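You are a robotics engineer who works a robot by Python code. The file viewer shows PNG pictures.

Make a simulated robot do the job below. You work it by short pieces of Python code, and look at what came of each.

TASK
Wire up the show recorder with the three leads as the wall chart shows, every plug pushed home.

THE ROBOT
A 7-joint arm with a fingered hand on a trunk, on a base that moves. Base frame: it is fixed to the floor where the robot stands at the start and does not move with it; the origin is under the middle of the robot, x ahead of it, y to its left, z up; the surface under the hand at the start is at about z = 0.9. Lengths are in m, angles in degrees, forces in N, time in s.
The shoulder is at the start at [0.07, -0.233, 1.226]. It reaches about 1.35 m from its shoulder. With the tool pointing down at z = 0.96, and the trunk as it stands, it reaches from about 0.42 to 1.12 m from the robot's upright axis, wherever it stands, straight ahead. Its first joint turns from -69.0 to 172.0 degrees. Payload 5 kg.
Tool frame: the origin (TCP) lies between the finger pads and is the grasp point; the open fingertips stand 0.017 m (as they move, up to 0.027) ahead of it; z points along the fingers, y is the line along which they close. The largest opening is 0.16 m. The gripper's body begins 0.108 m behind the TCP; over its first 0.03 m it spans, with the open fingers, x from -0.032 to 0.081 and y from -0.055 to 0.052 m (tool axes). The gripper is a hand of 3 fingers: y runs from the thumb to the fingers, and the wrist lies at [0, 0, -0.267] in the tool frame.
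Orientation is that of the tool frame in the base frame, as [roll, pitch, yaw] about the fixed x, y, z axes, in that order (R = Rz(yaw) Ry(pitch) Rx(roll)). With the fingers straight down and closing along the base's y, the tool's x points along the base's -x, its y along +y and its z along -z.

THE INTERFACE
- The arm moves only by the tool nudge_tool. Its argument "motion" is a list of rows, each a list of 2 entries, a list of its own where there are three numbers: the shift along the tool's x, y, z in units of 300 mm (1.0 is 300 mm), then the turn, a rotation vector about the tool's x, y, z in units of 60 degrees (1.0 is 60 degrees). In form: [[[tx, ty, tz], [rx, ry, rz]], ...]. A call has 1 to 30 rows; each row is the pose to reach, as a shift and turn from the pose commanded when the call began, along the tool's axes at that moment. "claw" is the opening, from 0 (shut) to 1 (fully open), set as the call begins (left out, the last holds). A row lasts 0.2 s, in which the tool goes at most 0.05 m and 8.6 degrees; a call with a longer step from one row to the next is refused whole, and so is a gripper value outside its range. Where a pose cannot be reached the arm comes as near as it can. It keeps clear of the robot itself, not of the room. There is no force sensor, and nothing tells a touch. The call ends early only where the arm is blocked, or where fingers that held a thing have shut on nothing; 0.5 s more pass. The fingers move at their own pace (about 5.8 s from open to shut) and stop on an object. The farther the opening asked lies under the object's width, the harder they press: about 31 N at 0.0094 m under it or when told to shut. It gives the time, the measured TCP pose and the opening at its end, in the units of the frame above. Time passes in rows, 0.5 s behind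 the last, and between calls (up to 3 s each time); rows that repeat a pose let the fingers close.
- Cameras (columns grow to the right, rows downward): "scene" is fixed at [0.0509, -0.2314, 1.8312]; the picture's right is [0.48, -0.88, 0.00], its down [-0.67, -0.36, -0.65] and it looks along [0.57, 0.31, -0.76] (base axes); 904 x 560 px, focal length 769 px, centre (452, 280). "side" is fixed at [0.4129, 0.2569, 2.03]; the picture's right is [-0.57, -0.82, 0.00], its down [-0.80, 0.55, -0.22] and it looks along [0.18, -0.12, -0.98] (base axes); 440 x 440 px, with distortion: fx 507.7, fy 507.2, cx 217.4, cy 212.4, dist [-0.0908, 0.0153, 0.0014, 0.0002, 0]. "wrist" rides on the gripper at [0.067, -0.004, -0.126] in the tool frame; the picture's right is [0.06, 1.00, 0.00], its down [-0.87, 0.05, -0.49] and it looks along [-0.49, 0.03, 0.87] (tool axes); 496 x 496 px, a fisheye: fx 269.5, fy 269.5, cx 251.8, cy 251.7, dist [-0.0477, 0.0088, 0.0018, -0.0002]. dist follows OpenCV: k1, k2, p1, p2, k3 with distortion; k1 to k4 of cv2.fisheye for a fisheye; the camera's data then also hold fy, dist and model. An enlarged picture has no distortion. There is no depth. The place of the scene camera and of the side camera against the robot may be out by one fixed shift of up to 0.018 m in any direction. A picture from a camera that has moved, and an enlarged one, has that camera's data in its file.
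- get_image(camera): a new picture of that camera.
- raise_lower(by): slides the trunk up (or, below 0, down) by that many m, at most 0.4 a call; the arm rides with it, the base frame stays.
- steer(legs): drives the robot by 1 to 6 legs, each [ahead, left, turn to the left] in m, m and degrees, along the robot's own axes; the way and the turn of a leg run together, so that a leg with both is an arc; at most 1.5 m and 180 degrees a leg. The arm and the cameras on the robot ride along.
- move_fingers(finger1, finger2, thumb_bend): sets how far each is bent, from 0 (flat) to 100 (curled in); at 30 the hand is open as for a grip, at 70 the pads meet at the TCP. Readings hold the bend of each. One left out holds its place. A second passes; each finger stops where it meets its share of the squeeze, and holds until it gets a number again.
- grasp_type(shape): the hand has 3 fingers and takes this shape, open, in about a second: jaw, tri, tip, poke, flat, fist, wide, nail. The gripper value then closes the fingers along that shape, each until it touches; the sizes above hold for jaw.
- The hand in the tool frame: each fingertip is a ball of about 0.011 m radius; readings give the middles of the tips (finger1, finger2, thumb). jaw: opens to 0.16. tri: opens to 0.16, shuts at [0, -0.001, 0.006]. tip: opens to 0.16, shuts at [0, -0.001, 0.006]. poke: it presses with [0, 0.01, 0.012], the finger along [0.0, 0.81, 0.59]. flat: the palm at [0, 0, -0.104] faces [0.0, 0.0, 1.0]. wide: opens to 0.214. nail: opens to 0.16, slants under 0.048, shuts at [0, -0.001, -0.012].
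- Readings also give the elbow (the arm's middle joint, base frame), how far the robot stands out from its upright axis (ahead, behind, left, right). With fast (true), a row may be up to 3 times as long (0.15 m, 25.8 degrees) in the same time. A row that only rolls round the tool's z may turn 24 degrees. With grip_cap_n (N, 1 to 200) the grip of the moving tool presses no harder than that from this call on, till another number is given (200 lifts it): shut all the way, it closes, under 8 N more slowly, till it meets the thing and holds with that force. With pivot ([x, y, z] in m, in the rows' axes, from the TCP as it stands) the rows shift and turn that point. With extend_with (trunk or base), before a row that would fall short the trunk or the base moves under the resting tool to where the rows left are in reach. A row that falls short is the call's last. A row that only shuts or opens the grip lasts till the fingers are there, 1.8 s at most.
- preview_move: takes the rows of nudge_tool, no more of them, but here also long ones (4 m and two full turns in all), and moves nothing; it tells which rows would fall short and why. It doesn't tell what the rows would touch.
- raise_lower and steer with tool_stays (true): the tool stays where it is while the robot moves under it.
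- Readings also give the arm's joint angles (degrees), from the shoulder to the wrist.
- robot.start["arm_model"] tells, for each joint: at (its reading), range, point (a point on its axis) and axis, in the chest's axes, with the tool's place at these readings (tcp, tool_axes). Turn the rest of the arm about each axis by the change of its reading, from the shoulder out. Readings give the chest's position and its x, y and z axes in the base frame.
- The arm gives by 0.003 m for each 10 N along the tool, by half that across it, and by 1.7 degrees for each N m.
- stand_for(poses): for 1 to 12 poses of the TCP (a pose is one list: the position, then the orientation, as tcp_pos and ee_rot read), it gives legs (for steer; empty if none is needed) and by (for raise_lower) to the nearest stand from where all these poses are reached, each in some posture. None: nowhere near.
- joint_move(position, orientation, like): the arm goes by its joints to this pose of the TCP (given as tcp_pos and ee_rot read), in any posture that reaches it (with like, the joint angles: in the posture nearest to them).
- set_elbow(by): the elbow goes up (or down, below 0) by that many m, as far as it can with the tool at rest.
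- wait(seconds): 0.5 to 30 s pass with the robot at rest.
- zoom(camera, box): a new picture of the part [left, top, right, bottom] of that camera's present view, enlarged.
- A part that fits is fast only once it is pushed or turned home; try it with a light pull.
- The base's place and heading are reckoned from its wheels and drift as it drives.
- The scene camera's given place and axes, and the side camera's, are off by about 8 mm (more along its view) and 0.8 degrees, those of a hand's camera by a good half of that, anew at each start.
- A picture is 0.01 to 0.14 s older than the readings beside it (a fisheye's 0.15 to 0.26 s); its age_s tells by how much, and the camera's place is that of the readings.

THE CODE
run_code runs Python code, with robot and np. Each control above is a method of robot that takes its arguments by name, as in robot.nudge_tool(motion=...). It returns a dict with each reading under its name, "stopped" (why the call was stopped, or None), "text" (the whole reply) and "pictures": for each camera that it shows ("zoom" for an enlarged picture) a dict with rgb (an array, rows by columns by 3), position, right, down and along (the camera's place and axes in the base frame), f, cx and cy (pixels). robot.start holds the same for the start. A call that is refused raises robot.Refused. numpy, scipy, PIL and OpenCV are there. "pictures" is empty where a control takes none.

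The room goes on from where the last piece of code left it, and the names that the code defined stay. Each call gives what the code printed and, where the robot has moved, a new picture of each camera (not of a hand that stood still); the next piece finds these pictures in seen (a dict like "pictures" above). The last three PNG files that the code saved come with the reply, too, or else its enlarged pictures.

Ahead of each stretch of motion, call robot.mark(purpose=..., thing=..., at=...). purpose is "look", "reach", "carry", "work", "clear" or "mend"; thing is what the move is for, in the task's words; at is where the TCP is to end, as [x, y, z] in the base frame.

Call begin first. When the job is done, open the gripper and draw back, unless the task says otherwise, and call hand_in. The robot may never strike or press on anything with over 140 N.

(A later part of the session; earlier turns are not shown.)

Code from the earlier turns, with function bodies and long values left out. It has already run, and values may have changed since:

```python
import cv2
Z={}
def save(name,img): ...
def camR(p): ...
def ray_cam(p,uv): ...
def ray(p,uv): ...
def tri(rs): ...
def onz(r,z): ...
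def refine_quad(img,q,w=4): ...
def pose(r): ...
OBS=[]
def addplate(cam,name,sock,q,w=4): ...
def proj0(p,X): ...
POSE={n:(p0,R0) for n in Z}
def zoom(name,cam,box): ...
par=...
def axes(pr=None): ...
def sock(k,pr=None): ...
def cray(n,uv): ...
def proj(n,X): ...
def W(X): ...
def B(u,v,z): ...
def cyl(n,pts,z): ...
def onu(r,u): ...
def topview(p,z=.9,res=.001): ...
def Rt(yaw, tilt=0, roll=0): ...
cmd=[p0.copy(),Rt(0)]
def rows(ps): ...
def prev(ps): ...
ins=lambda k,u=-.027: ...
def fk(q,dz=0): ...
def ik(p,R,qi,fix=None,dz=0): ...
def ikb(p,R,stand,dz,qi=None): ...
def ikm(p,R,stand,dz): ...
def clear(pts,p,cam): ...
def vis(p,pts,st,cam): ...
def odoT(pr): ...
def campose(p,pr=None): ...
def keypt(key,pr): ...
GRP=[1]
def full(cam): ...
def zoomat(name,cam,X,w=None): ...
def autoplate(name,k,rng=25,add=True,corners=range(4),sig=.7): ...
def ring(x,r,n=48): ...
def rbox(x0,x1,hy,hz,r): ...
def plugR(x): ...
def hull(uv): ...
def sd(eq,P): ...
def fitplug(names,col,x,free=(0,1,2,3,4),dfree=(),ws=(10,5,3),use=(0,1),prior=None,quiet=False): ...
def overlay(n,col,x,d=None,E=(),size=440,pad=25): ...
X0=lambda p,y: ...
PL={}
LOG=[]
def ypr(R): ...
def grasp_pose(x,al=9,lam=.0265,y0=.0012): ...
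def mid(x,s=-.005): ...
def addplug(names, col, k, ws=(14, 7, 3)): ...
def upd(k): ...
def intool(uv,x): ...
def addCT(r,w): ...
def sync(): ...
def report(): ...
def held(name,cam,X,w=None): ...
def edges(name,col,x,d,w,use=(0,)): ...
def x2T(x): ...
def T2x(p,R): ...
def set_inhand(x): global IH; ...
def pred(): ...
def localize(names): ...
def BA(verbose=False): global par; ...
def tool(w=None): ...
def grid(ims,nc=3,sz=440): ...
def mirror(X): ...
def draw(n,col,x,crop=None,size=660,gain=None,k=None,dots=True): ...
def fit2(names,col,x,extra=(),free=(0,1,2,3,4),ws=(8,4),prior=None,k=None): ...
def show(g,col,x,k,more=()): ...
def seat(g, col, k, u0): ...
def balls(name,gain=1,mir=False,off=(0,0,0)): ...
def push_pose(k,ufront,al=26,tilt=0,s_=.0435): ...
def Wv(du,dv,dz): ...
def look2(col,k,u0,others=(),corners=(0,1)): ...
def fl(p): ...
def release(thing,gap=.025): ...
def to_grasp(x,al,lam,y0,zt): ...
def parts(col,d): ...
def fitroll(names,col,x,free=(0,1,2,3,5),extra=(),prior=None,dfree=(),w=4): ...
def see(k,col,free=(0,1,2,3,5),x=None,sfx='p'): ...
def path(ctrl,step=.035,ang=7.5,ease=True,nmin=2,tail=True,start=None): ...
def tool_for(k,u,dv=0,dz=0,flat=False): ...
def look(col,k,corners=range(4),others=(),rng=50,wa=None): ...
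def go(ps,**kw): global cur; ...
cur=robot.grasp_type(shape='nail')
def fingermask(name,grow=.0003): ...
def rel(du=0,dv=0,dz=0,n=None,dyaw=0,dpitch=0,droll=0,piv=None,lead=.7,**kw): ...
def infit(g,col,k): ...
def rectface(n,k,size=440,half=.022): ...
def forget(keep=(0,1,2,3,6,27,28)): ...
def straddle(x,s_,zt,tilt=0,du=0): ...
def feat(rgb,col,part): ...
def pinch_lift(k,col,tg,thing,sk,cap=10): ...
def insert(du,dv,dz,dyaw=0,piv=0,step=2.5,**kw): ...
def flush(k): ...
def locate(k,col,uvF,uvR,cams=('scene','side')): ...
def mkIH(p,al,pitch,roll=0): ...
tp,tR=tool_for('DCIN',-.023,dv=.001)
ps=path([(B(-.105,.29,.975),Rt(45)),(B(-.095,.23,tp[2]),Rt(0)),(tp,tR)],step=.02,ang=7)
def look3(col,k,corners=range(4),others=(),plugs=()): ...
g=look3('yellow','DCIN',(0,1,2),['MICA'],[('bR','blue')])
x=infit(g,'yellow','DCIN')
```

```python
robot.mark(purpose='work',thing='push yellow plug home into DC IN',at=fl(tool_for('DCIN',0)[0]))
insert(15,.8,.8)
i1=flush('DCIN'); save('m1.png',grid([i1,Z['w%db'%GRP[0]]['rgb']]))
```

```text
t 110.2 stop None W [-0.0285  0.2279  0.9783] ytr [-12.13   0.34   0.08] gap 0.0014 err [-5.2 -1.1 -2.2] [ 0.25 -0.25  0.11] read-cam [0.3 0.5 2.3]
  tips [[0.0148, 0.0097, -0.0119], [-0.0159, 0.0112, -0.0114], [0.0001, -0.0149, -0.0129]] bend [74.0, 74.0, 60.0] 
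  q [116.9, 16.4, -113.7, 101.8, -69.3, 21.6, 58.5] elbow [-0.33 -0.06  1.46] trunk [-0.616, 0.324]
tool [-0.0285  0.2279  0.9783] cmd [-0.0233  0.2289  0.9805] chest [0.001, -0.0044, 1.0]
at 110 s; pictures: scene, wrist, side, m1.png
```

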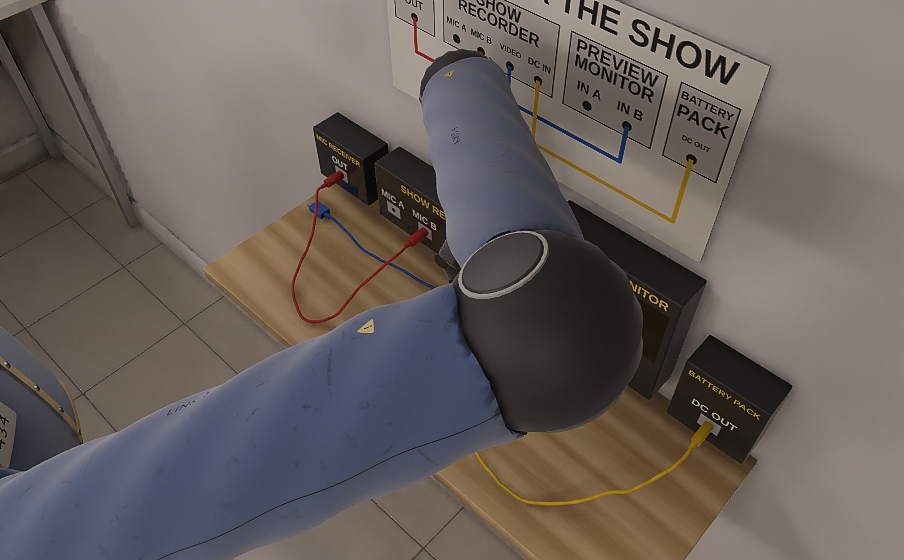

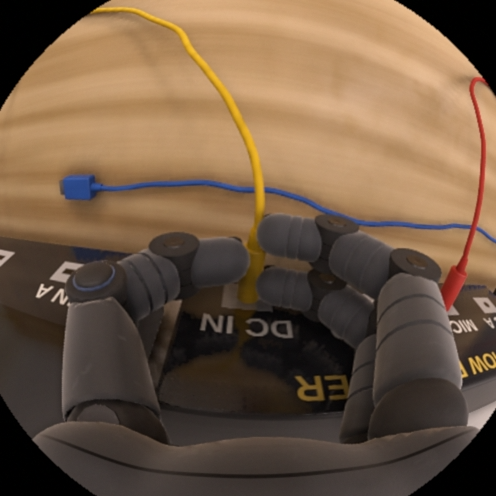

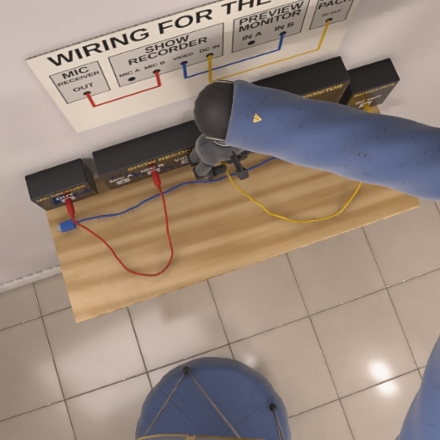

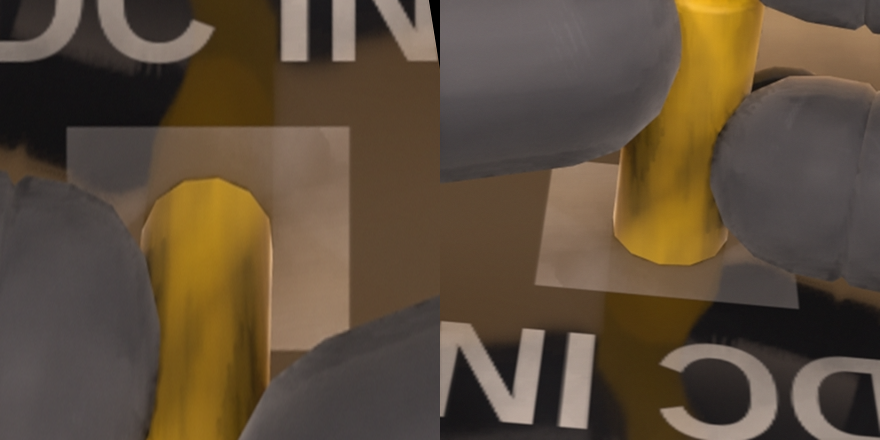

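```python
rel(-6.7,0,0,n=4); i2=flush('DCIN'); save('m1.png',grid([i1,i2]))
```

```text
t 111.1 stop None W [-0.0292  0.2289  0.9797] ytr [-12.15   0.47   0.05] gap 0.0012 err [ 0.8 -0.1 -0.7] [ 0.23 -0.13  0.08] read-cam [ 0.2 -0.2 -0.5]
  tips [[0.0148, 0.0097, -0.0119], [-0.0159, 0.0112, -0.0114], [0.0001, -0.0149, -0.0129]] bend [74.0, 74.0, 60.0] 
  q [117.5, 16.6, -114.2, 102.6, -68.6, 21.5, 59.1] elbow [-0.33 -0.06  1.47] trunk [-0.616, 0.324]
tool [-0.0292  0.2289  0.9797] cmd [-0.03    0.2289  0.9805] chest [0.0028, -0.005, 1.0]
at 111 s; pictures: scene, wrist, side, m1.png
```

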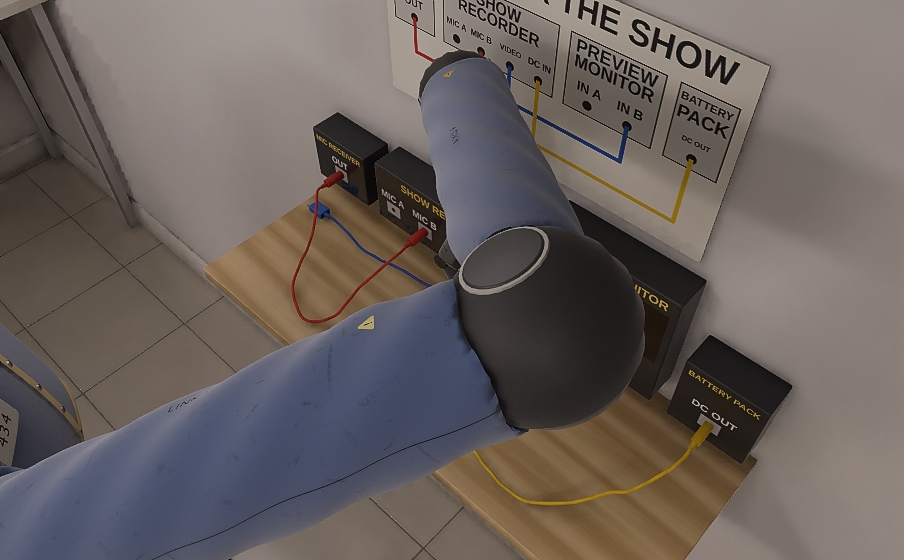

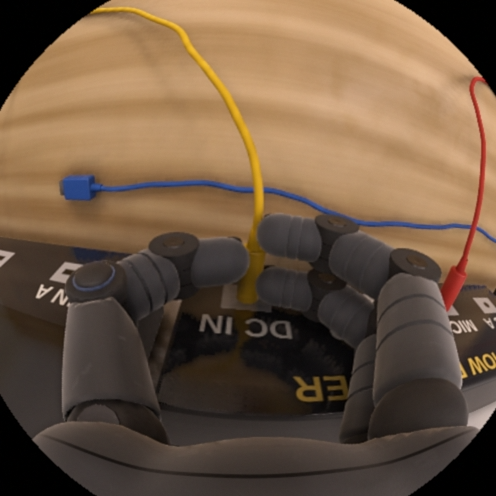

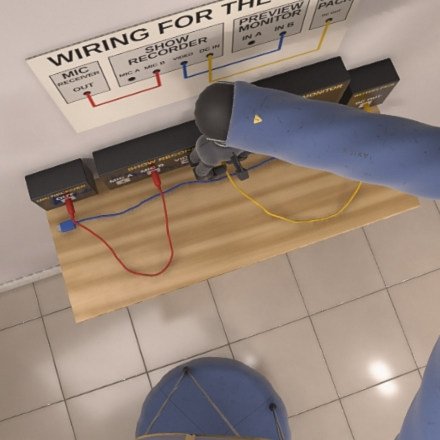

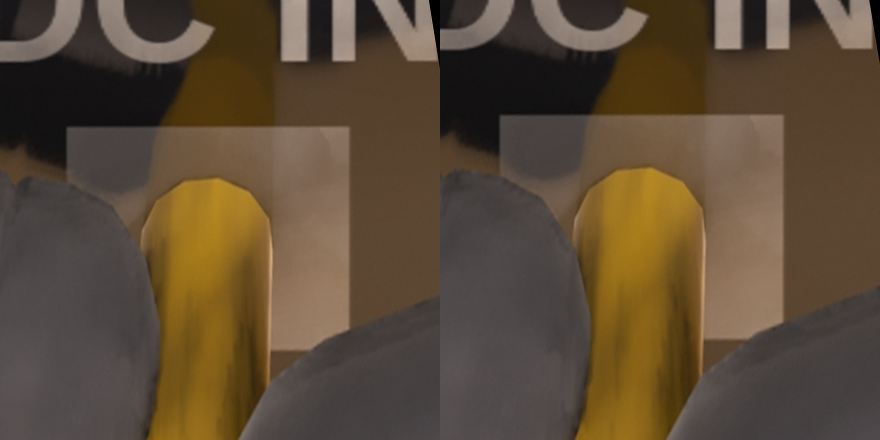

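```python
release('yellow plug in DC IN',.024); forget((0,1,2,3,6,27,28,35,43,53))
def straddle(x,s_,zt,tilt=0,y=.0238):
    R=Rt(np.degrees(x[3])+90,tilt); return mid(x,-s_)-R@np.array([0,y,zt]),R
sp_,sR=straddle(PL['bR'],.043,-.0005,8,.0335); hp=sp_+Wv(-12,1,25)
ps=path([(B(-.07,.21,1.025),Rt(-13,5)),(B(-.06,.06,1.0),sR),(hp,sR)],step=.03); print(len(ps),W(hp),prev(ps))
robot.mark(purpose='reach',thing='blue lead, right plug',at=fl(sp_))
go(ps,claw=.045/.16)
g='w%d'%GRP[0]; p,R=tool()
held('d'+g,'side',p-R[:,2]*.2,150); held('s'+g,'scene',p-R[:,2]*.15,300)
save('m1.png',Z['d'+g]['rgb']); save('m2.png',np.uint8(255*(Z['s'+g]['rgb']/255)**.6))
```

```text
t 112.8 stop None W [-0.0383  0.2279  1.005 ] ytr [-12.11   0.5    0.03] gap 0.0233 err [-1.3 -1.1 -1.5] [ 0.27 -0.1   0.07] read-cam [ 1.3  0.5 -0.2]
  tips [[0.015, 0.0222, -0.012], [-0.0151, 0.0234, -0.0121], [0.0003, -0.0244, -0.0126]] bend [70.0, 69.0, 54.0] 
  q [119.0, 17.2, -113.0, 103.4, -70.0, 23.1, 59.2] elbow [-0.34 -0.06  1.47] trunk [-0.616, 0.324]
13 [-0.0449  0.0636  0.9289] every row is in reach
fingertips at the last pose, as now bent (base frame): [[0.611, -0.082, 0.939], [0.64, -0.088, 0.943], [0.614, -0.13, 0.942]]
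t 115.5 stop None W [-0.0472  0.0643  0.9292] ytr [-14.92   7.96   0.15] gap 0.0468 err [-2.3  0.8  0.3] [ 0.09 -0.04  0.15] read-cam [ 0.7 -0.9 -0.7]
  tips [[0.0148, 0.0331, -0.0126], [-0.0152, 0.0334, -0.0118], [-0.0003, -0.0354, -0.0128]] bend [63.0, 63.0, 47.0] 
  q [115.6, 32.1, -119.6, 107.2, -63.9, 9.7, 50.8] elbow [-0.42 -0.18  1.42] trunk [-0.616, 0.324]
at 116 s; pictures: scene, wrist, side, m1.png, m2.png
```

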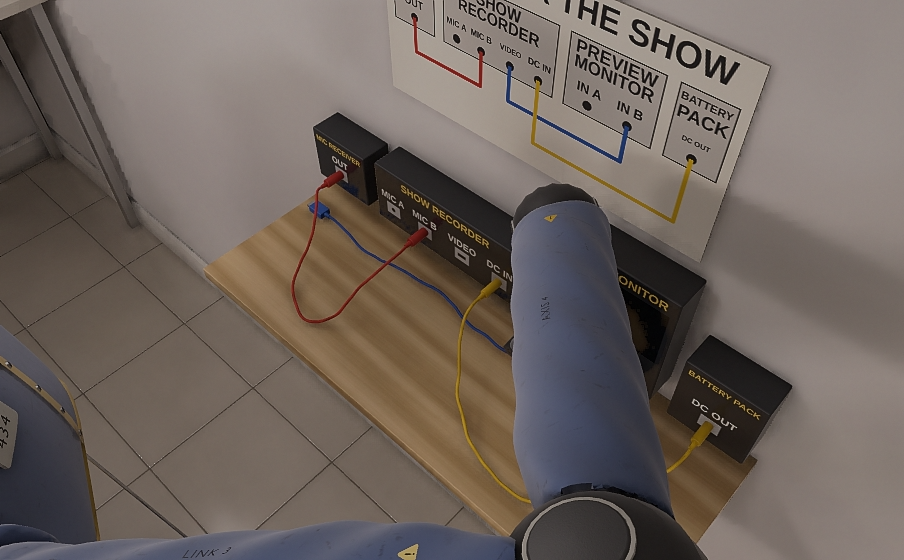

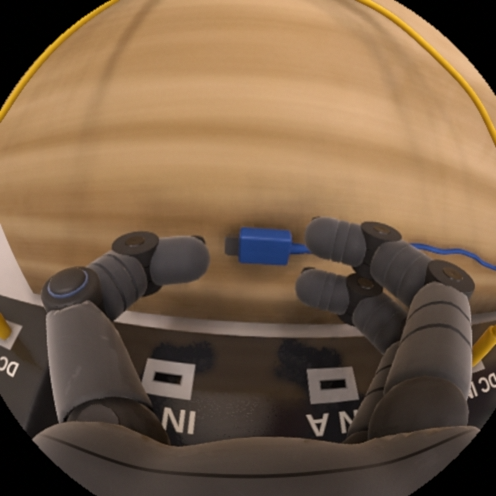

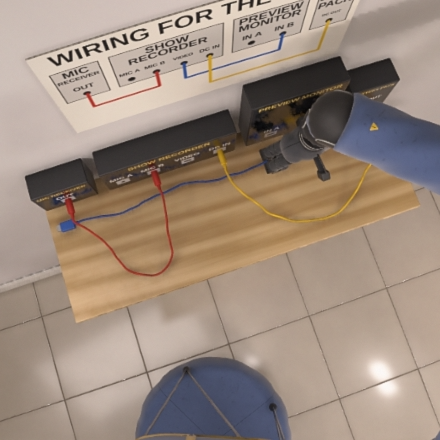

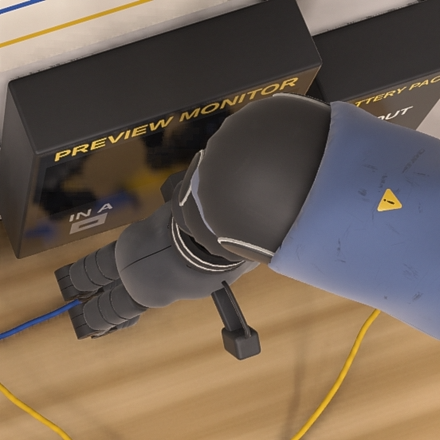

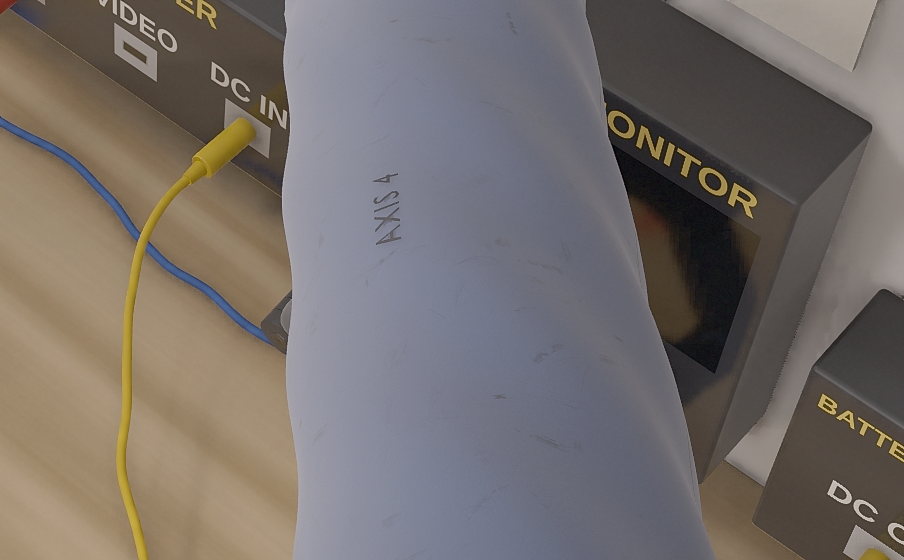

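```python
ims=[]
for k in('INA','INB'): zoomat(g+k,'wrist',sock(k)); ims.append(autoplate(g+k,k,50))
held(g+'bR','wrist',mid(PL['bR'],-.014),90); ims+=addplug([g+'bR'],'blue','bR',(30,14,7,3)); localize([])
x,d,i=fitplug([g+'bR'],'blue',PL['bR'],free=range(6),ws=(6,3),use=(0,))
x2,d2,i=fitplug([g+'bR','s_r','d5'],'blue',PL['bR'],free=(0,1,2,3),dfree=(0,1,4),ws=(6,3),use=(0,))
p,R=tool(); print(W(p),ypr(R))
im=cv2.resize(Z['d'+g]['rgb'],None,fx=2,fy=2,interpolation=cv2.INTER_CUBIC)
for z,r,c in[(-.167,.035,(0,255,0)),(-.19,.04,(255,255,0)),(-.267,.058,(0,255,255))]:
    X=p+ring(z,r)[:,[1,2,0]]@R.T
    for q in proj('d'+g,X): cv2.circle(im,tuple(np.int32(q*2)),1,c,-1)
save('m1.png',im); save('m2.png',grid([rectface(g+'INB','INB'),Z[g+'bR']['rgb'],draw(g+'bR','blue',x)]))
```

```text
w58INA INA shift [26.7  7.7] score 50.0 shape 2.6
w58INB INB shift [22.4  6.2] score 46.0 shape 1.9
w58bR bR d mm [0.3 3.2 0. ] yaw -105.4
G58 [-0.214  -2.2432 -0.6597  1.5277 -5.4797  1.6072] +- [0.21 0.49 0.29 2.17 2.67 1.58] rms 0.95
blue front [ 0.6311 -0.1209  0.9041] W [-0.0329  0.0531  0.9041] ypr [-105.7   -0.2    1. ] dims [0.0104 0.032  0.0069 0.009  0.006  0.0023] med 0.1 n 141
blue front [ 0.6309 -0.1209  0.9044] W [-0.0331  0.0531  0.9044] ypr [-105.7    0.     0. ] dims [0.0104 0.0319 0.0069 0.009  0.0061 0.0023] med 0.22 n 331
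[-0.047   0.0613  0.9284] [-15.1829   7.8857  -0.048 ]
at 116 s; pictures: m1.png, m2.png
```

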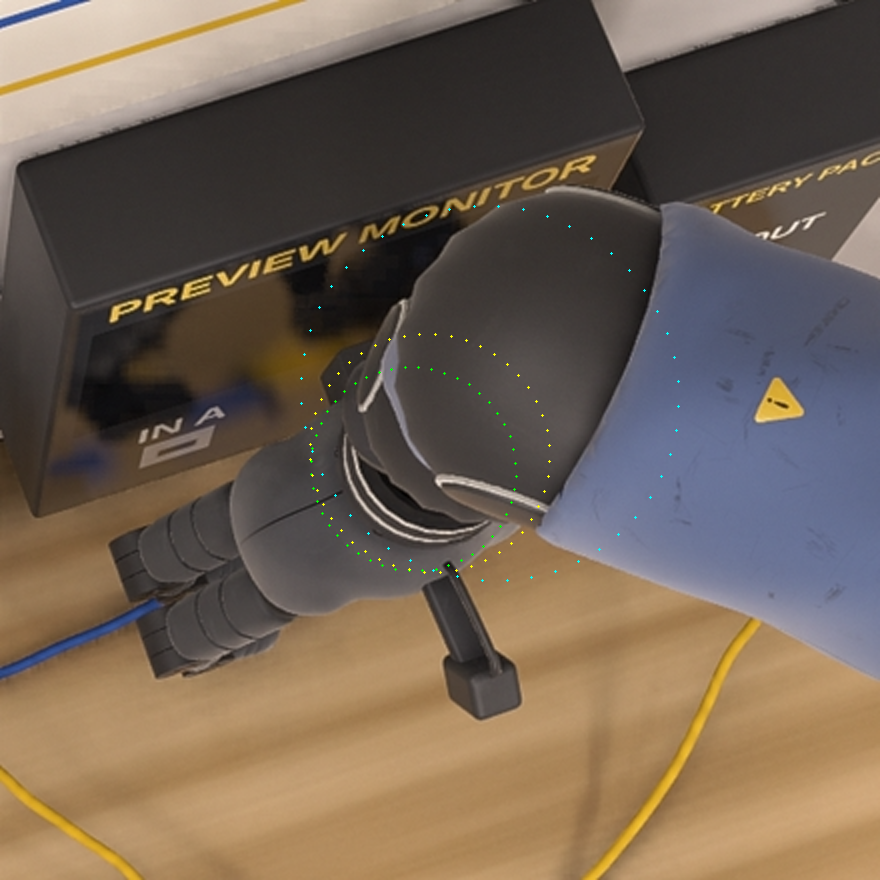

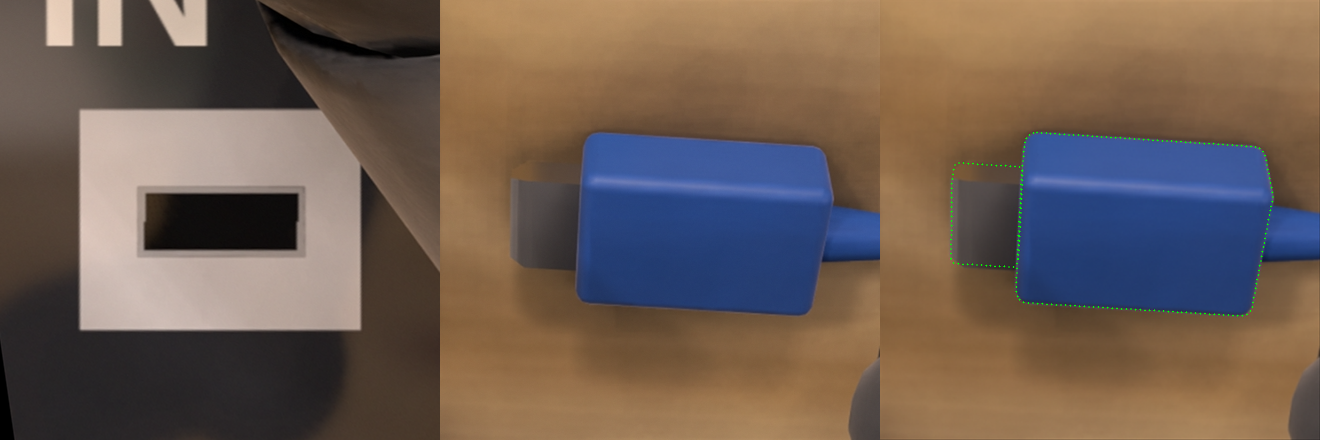

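```python
sp_,sR=straddle(PL['bR'],.043,-.0012,6,.0335); tg=cmd[0]+sp_-p; print((W(tg)-W(cmd[0]))*1000)
go(path([(tg+[0,0,.02],sR),(tg,sR)],step=.012,tail=False)); print(cur['chest axes'][2],LOG[-2]['chest axes'][2])
held('w59','wrist',mid(PL['bR'],-.03),140); save('m2.png',Z['w59']['rgb'])
```

```text
[ 14.0795   1.2514 -25.2262]
t 117.0 stop None W [-0.032   0.0648  0.9029] ytr [-14.87   5.85  -0.03] gap 0.0468 err [-1.1 -0.  -0.7] [ 0.14 -0.15 -0.03] read-cam [ 0.3 -0.1  1.4]
  tips [[0.0148, 0.0331, -0.0126], [-0.0152, 0.0334, -0.0118], [-0.0003, -0.0354, -0.0128]] bend [63.0, 63.0, 47.0] 
  q [113.6, 29.7, -120.8, 103.7, -63.4, 10.7, 49.6] elbow [-0.4  -0.16  1.41] trunk [-0.616, 0.324]
[0.0018, -0.0058, 1.0] [0.0017, -0.0056, 1.0]
at 117 s; pictures: scene, wrist, side, m2.png
```

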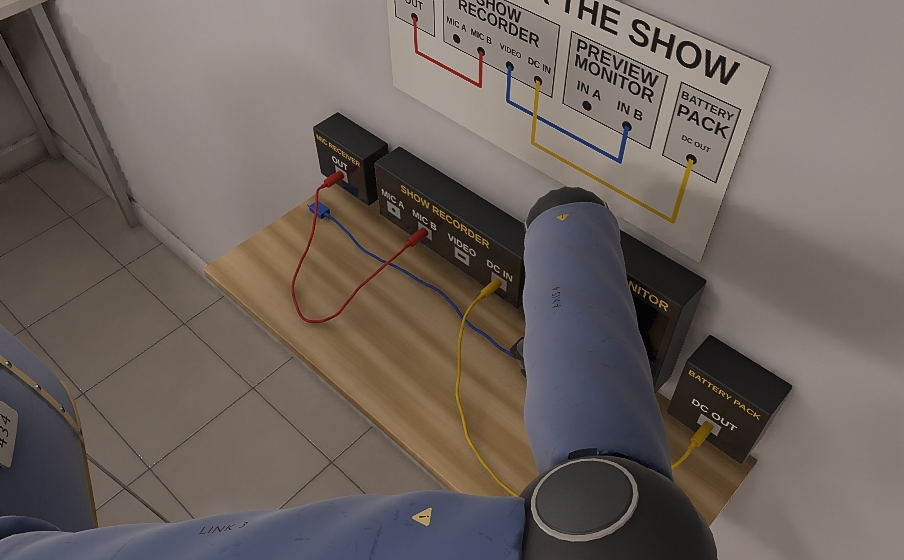

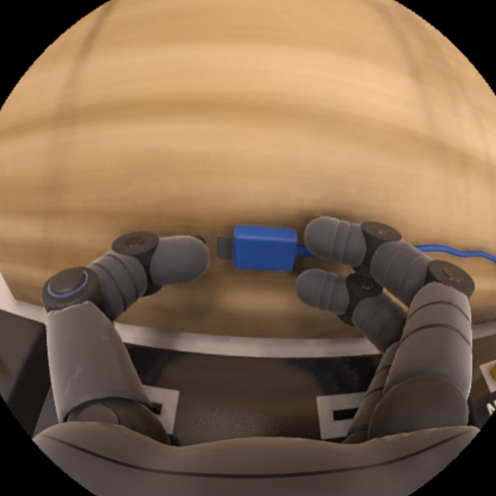

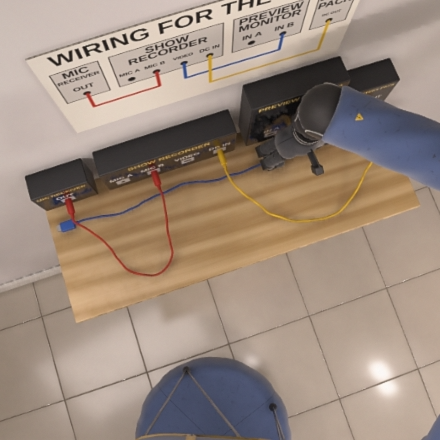

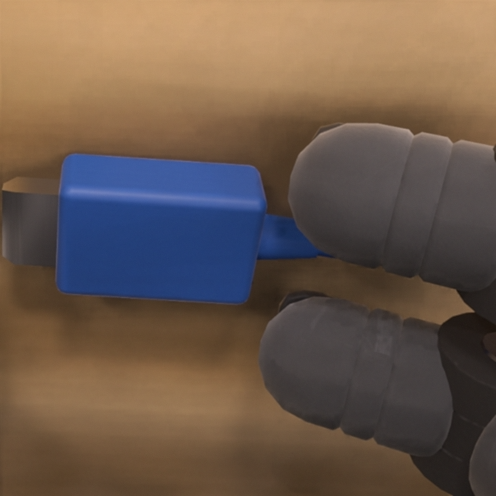

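```python
c=[cmd[0].copy(),cmd[1].copy()]; R2=Rt(ypr(c[1])[0],4)
robot.mark(purpose='work',thing='slide blue plug out from under the monitor',at=fl(c[0]+Wv(-74,-6,0)))
ps=path([(c[0]+Wv(-74,-6,0),R2)],step=.012,tail=False); ps+=[(c[0]+Wv(-74,-5,z),R2) for z in(4,12,20,24,24.3)]
go(ps)
PL['bR'][:3]+=Wv(-69,-3,0)
def seeb(k,free=(0,1,2,3),x=None,ws=(40,25,12),sfx='p'):
    g='w%d'%GRP[0]+sfx; x=PL[k] if x is None else x; held(g,'wrist',mid(x,-.012),110)
    x,d,i=fitplug([g],'blue',x,free=(0,1,3),ws=ws,use=(0,),quiet=True)
    x,d,i=fitplug([g],'blue',x,free=free,ws=(8,4,3),use=(0,))
    p,R=tool(); print('tool',W(p),'front in tool',R.T@(x[:3]-p),'alpha',(ypr(R)[0]-np.degrees(x[3])).round(1)); save('m1.png',grid([draw(g,'blue',x),Z[g]['rgb']],2,496)); return x
x=seeb('bR')
```

```text
t 120.1 stop None W [-0.1052  0.0598  0.9273] ytr [-14.93   3.93   0.16] gap 0.0436 err [-0.3 -0.  -0.7] [ 0.08 -0.07  0.16] read-cam [-1.4 -0.   1.2]
  tips [[0.0148, 0.0331, -0.0126], [-0.0152, 0.0334, -0.0118], [-0.0003, -0.0354, -0.0128]] bend [63.0, 63.0, 50.0] 
  q [116.9, 34.8, -120.2, 112.5, -66.4, 11.7, 52.5] elbow [-0.45 -0.19  1.43] trunk [-0.616, 0.324]
blue front [ 0.56   -0.0999  0.9048] W [-0.107   0.0542  0.9048] ypr [-115.9    0.     0. ] dims [0.0104 0.032  0.0069 0.009  0.006  0.0023] med 0.21 n 120
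tool [-0.1052  0.0598  0.9273] front in tool [ 0.0035 -0.0056  0.0223] alpha 101.0
at 120 s; pictures: scene, wrist, side, m1.png
```

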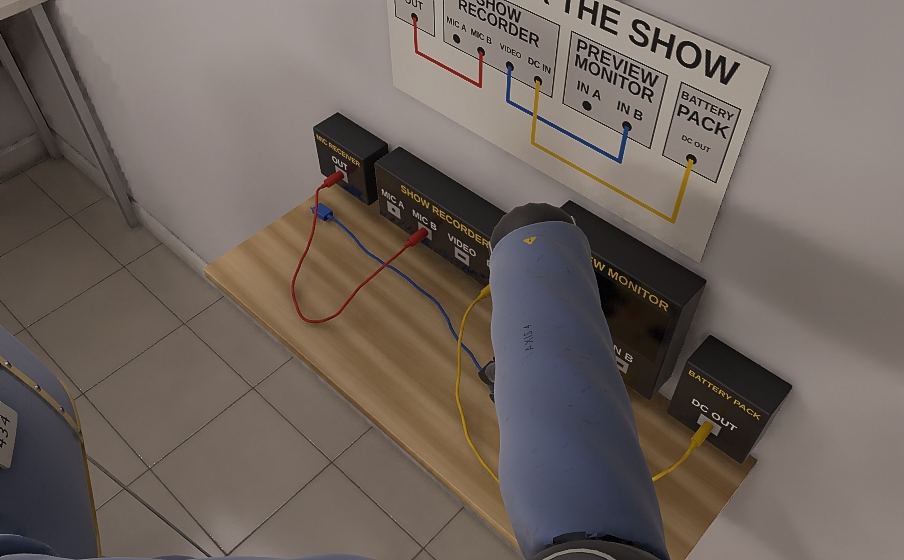

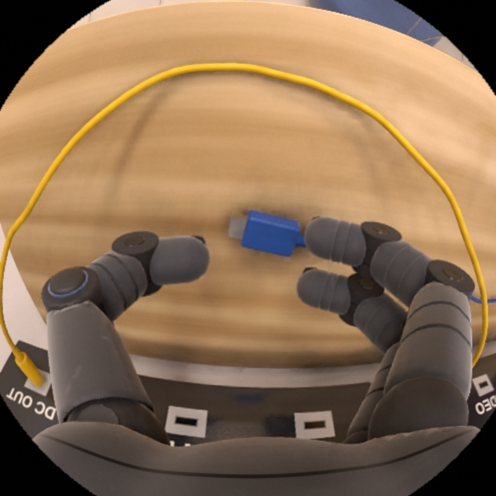

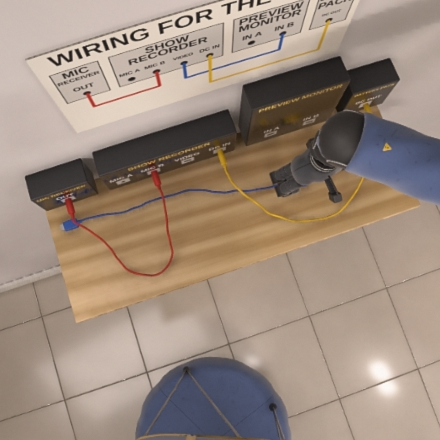

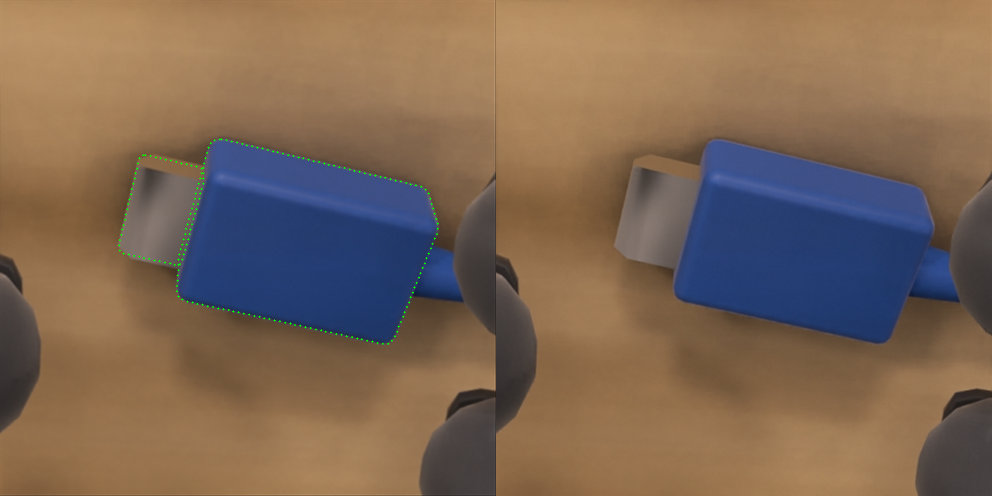

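```python
PL['bR']=x
def to_grasp2(x,al,lam,y0,zt,tilt):
    gp,gR=grasp_pose(x,al,lam,y0); gp[2]=x[2]+zt; p,R=tool()
    return cmd[0]+gp-p,Rt(ypr(cmd[1])[0]+ypr(gR)[0]-ypr(R)[0],tilt)
tg=to_grasp2(x,11,.0285,.0005,.021,5)
ps=path([(cmd[0]+Wv(-4,10,0),Rt(-60,4.5)),tg],ang=8.4); print(len(ps),W(tg[0]),prev(ps))
robot.mark(purpose='reach',thing='blue lead, right plug',at=fl(tg[0]-[0,0,.023]))
go(ps,claw=.031/.16)
x=seeb('bR'); PL['bR']=x
```

```text
16 [-0.1021  0.0823  0.9265] every row is in reach
fingertips at the last pose, as now bent (base frame): [[0.607, -0.067, 0.937], [0.6, -0.096, 0.94], [0.538, -0.064, 0.94]]
t 123.4 stop None W [-0.1028  0.0818  0.925 ] ytr [-104.66    4.88   -0.05] gap 0.0307 err [-0.7 -0.5 -1.5] [ 0.37 -0.12 -0.05] read-cam [-0.6  0.1  0.6]
  tips [[0.0147, 0.0262, -0.0112], [-0.0152, 0.0261, -0.01], [0.0002, -0.0284, -0.0133]] bend [67.0, 67.0, 52.0] 
  q [115.2, 29.4, -117.6, 110.8, -73.0, 12.2, 144.9] elbow [-0.4  -0.16  1.43] trunk [-0.616, 0.324]
blue front [ 0.5607 -0.1005  0.9033] W [-0.1062  0.0539  0.9033] ypr [-116.1    0.     0. ] dims [0.0104 0.032  0.0069 0.009  0.006  0.0023] med 0.5 n 140
tool [-0.1028  0.0818  0.925 ] front in tool [-0.0259 -0.0038  0.024 ] alpha 11.4
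at 123 s; pictures: scene, wrist, side, m1.png
```

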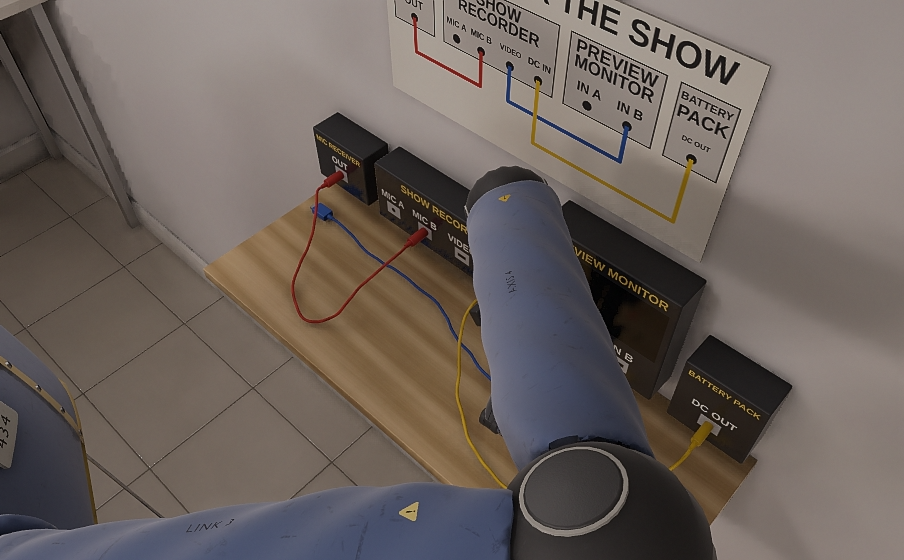

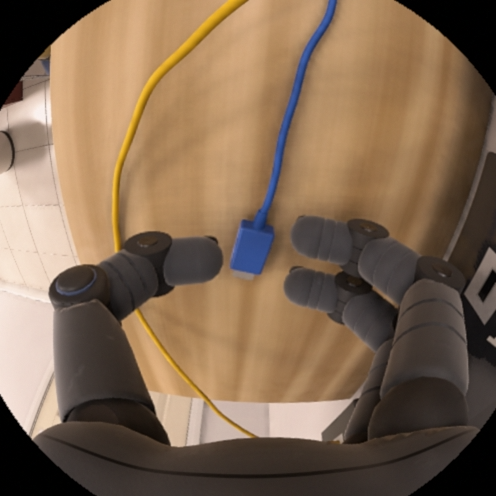

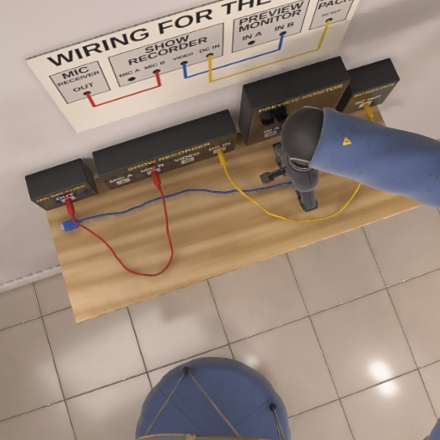

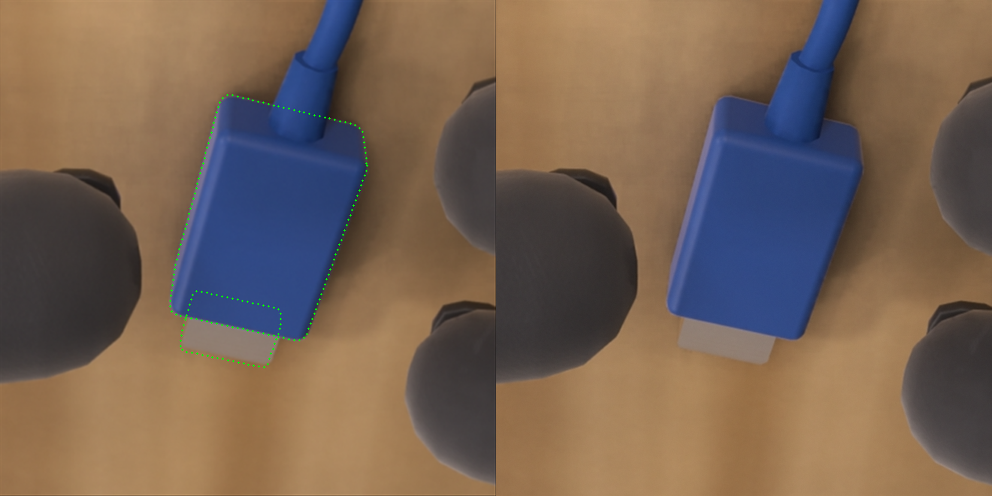

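```python
tg=to_grasp2(x,11,.0285,.0005,-.001,5); print(W(tg[0])); go(path([tg],step=.012))
x=seeb('bR',ws=(20,10)); PL['bR']=x; print(cur['chest axes'][2],LOG[-2]['chest axes'][2])
tg=to_grasp2(x,11,.0285,.0005,-.002,5); print((W(tg[0])-W(cmd[0]))*1000)
assert np.linalg.norm(tg[0]-cmd[0])<.0025 and cur['fingertips'][0][1]>.024
go([(tg[0],cmd[1])]*4,claw=0,grip_cap_n=10)
x=seeb('bR',free=range(6),ws=(14,8)); set_inhand(x)
```

```text
[-0.1008  0.0824  0.9038]
t 124.9 stop None W [-0.1018  0.0816  0.9028] ytr [-105.18    4.82   -0.1 ] gap 0.0307 err [-1.1 -0.8 -1. ] [ 0.29 -0.18 -0.1 ] read-cam [-1.2  0.3  1.6]
  tips [[0.0147, 0.0262, -0.0112], [-0.0152, 0.0261, -0.01], [0.0002, -0.0284, -0.0133]] bend [67.0, 67.0, 52.0] 
  q [113.4, 29.2, -117.9, 110.4, -72.4, 10.6, 145.4] elbow [-0.4  -0.16  1.41] trunk [-0.616, 0.324]
blue front [ 0.5601 -0.1007  0.9028] W [-0.1067  0.0535  0.9028] ypr [-116.    0.    0.] dims [0.0104 0.032  0.0069 0.009  0.006  0.0023] med 0.53 n 139
tool [-0.1018  0.0816  0.9028] front in tool [-0.028  -0.0051  0.0023] alpha 10.8
[0.0018, -0.0055, 1.0] [0.0017, -0.0056, 1.0]
[-0.2128 -0.075  -1.9448]
t 126.2 stop None W [-0.1028  0.083   0.9014] ytr [-105.14    4.88   -0.06] gap 0.0122 err [-1.8  0.6 -0.5] [ 0.33 -0.12 -0.06] read-cam [0.8 0.6 0.6]
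  tips [[0.0149, 0.0104, -0.011], [-0.0147, 0.017, -0.0111], [-0.0002, -0.0229, -0.0131]] bend [74.0, 72.0, 55.0] 
  q [113.2, 29.2, -117.9, 110.4, -72.4, 10.4, 145.4] elbow [-0.4  -0.16  1.41] trunk [-0.616, 0.324]
blue front [ 0.5609 -0.1004  0.9046] W [-0.1061  0.054   0.9046] ypr [-109.4   -0.6   -0.5] dims [0.0104 0.032  0.0069 0.009  0.006  0.0023] med 0.17 n 92
tool [-0.1028  0.0831  0.9017] front in tool [-0.0292 -0.0035 -0.0004] alpha 4.3
in hand [-0.0292 -0.0035 -0.0004] [-4.3 -5.5 -0.8]
at 127 s; pictures: scene, wrist, side, m1.png
```

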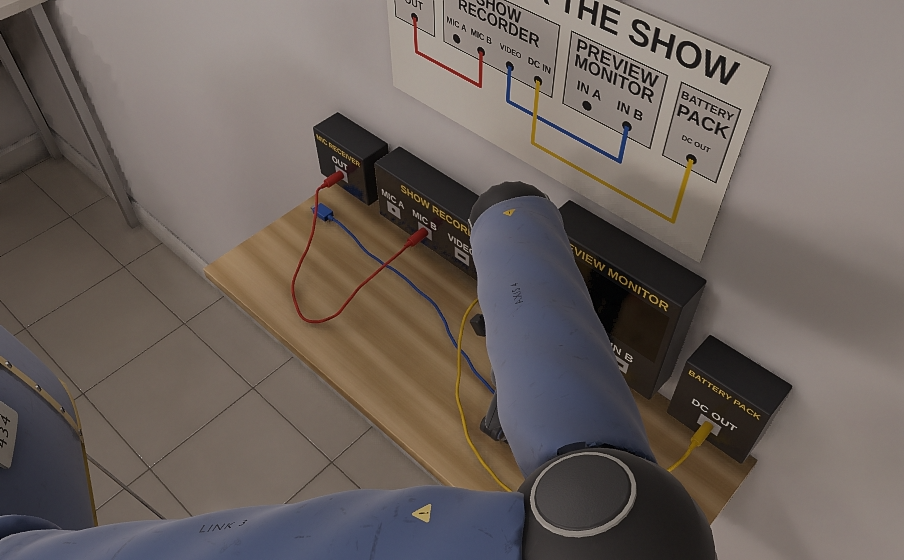

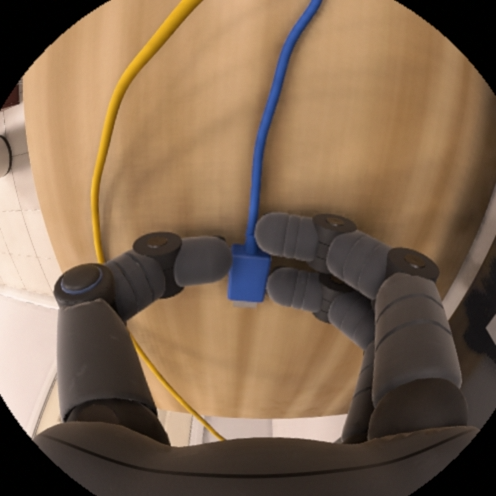

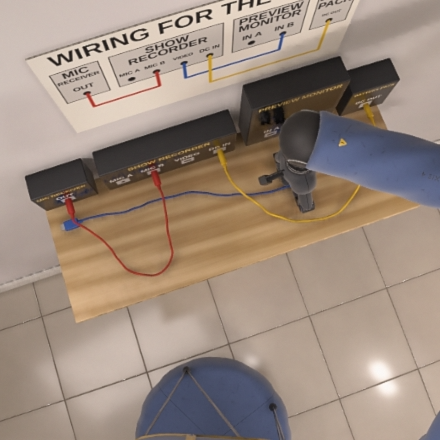

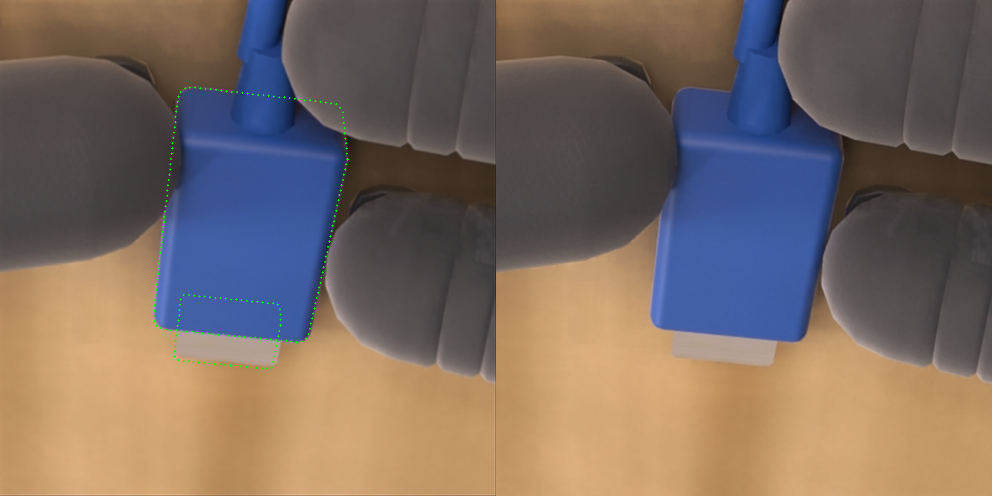

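```python
robot.mark(purpose='carry',thing='blue lead plug to monitor IN B',at=fl(tool_for('INB',-.02,flat=True)[0]))
c0=cmd[0].copy(); go([(c0+[0,0,z],cmd[1]) for z in(.001,.004,.009,.016,.023,.029)],grip_cap_n=14)
x=seeb('bR',free=range(6),ws=(14,8),x=pred()); set_inhand(x)
```

```text
t 128.3 stop None W [-0.1008  0.0836  0.9314] ytr [-105.13    4.81   -0.02] gap 0.0069 err [0.2 1.3 0.5] [ 0.33 -0.19 -0.02] read-cam [-0.5 -0.8 -1.4]
  tips [[0.015, 0.0084, -0.0109], [-0.0147, 0.017, -0.0111], [0.0002, -0.0196, -0.013]] bend [75.0, 72.0, 57.0] 
  q [115.4, 29.3, -117.5, 110.4, -73.2, 12.7, 145.1] elbow [-0.4  -0.16  1.43] trunk [-0.616, 0.324]
blue front [ 0.565  -0.1021  0.9343] W [-0.1017  0.0534  0.9343] ypr [-106.9    3.5   -7.5] dims [0.0104 0.032  0.0069 0.009  0.006  0.0023] med 0.04 n 73
tool [-0.1008  0.0836  0.9314] front in tool [-0.0303 -0.0011 -0.0004] alpha 1.7
in hand [-0.0303 -0.0011 -0.0004] [-1.7 -1.3 -7.6]
at 128 s; pictures: scene, wrist, side, m1.png
```

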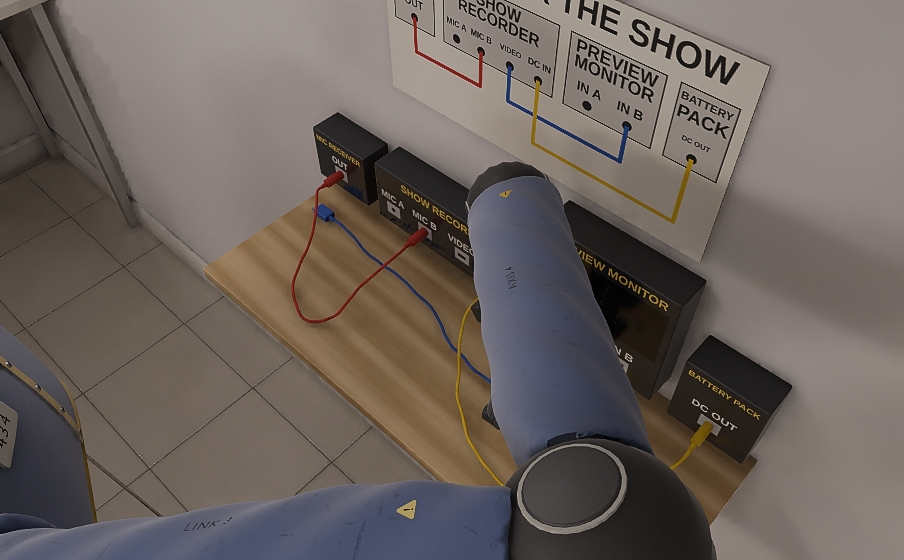

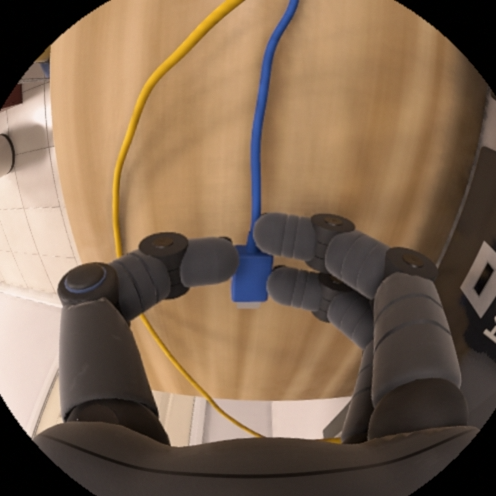

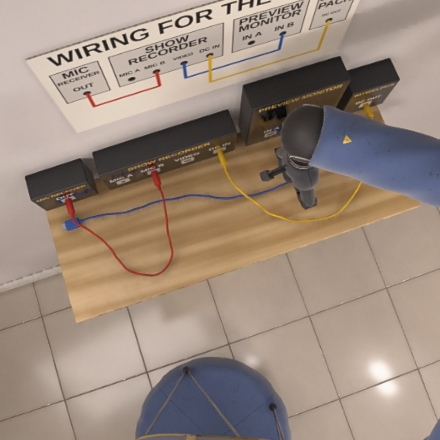

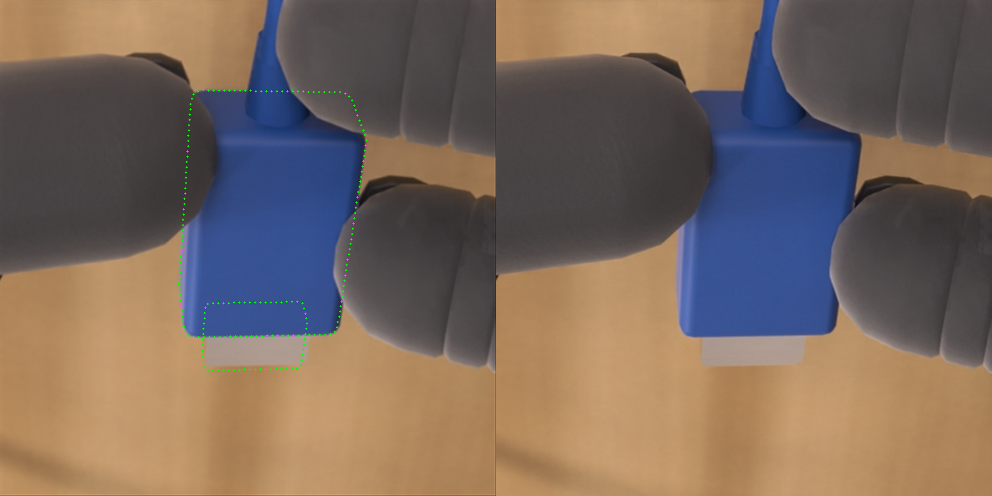

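```python
ps=path([(B(-.14,.05,.985),Rt(-108,3,3)),(B(-.19,-.03,1.04),Rt(-112,0,6))],step=.025,ang=6,tail=False); print(len(ps),prev(ps))
go(ps)
x=seeb('bR',free=range(6),ws=(14,8),x=pred()); set_inhand(x)
save('m2.png',topview(full('side'),.905))
```

```text
11 every row is in reach
fingertips at the last pose, as now bent (base frame): [[0.469, -0.147, 1.052], [0.466, -0.178, 1.053], [0.437, -0.15, 1.051]]
t 130.8 stop None W [-0.1912 -0.0295  1.0406] ytr [-111.93    0.16    5.67] gap 0.0068 err [-1.2  0.5  0.6] [ 0.07  0.16 -0.33] read-cam [ 0.2 -0.4 -0.6]
  tips [[0.015, 0.0084, -0.0109], [-0.0147, 0.017, -0.0111], [0.0002, -0.0196, -0.013]] bend [75.0, 72.0, 57.0] 
  q [129.7, 47.6, -120.9, 119.2, -73.9, 17.5, 142.4] elbow [-0.59 -0.24  1.47] trunk [-0.616, 0.324]
blue front [ 0.4441 -0.1856  1.0409] W [-0.1956 -0.0595  1.0409] ypr [-113.5   -1.2   -2. ] dims [0.0104 0.032  0.0069 0.009  0.006  0.0023] med 0.05 n 75
tool [-0.1911 -0.0295  1.0404] front in tool [-0.0303 -0.0011 -0.0005] alpha 1.5
in hand [-0.0303 -0.0011 -0.0005] [-1.6 -1.3 -7.7]
at 131 s; pictures: scene, wrist, side, m1.png, m2.png
```

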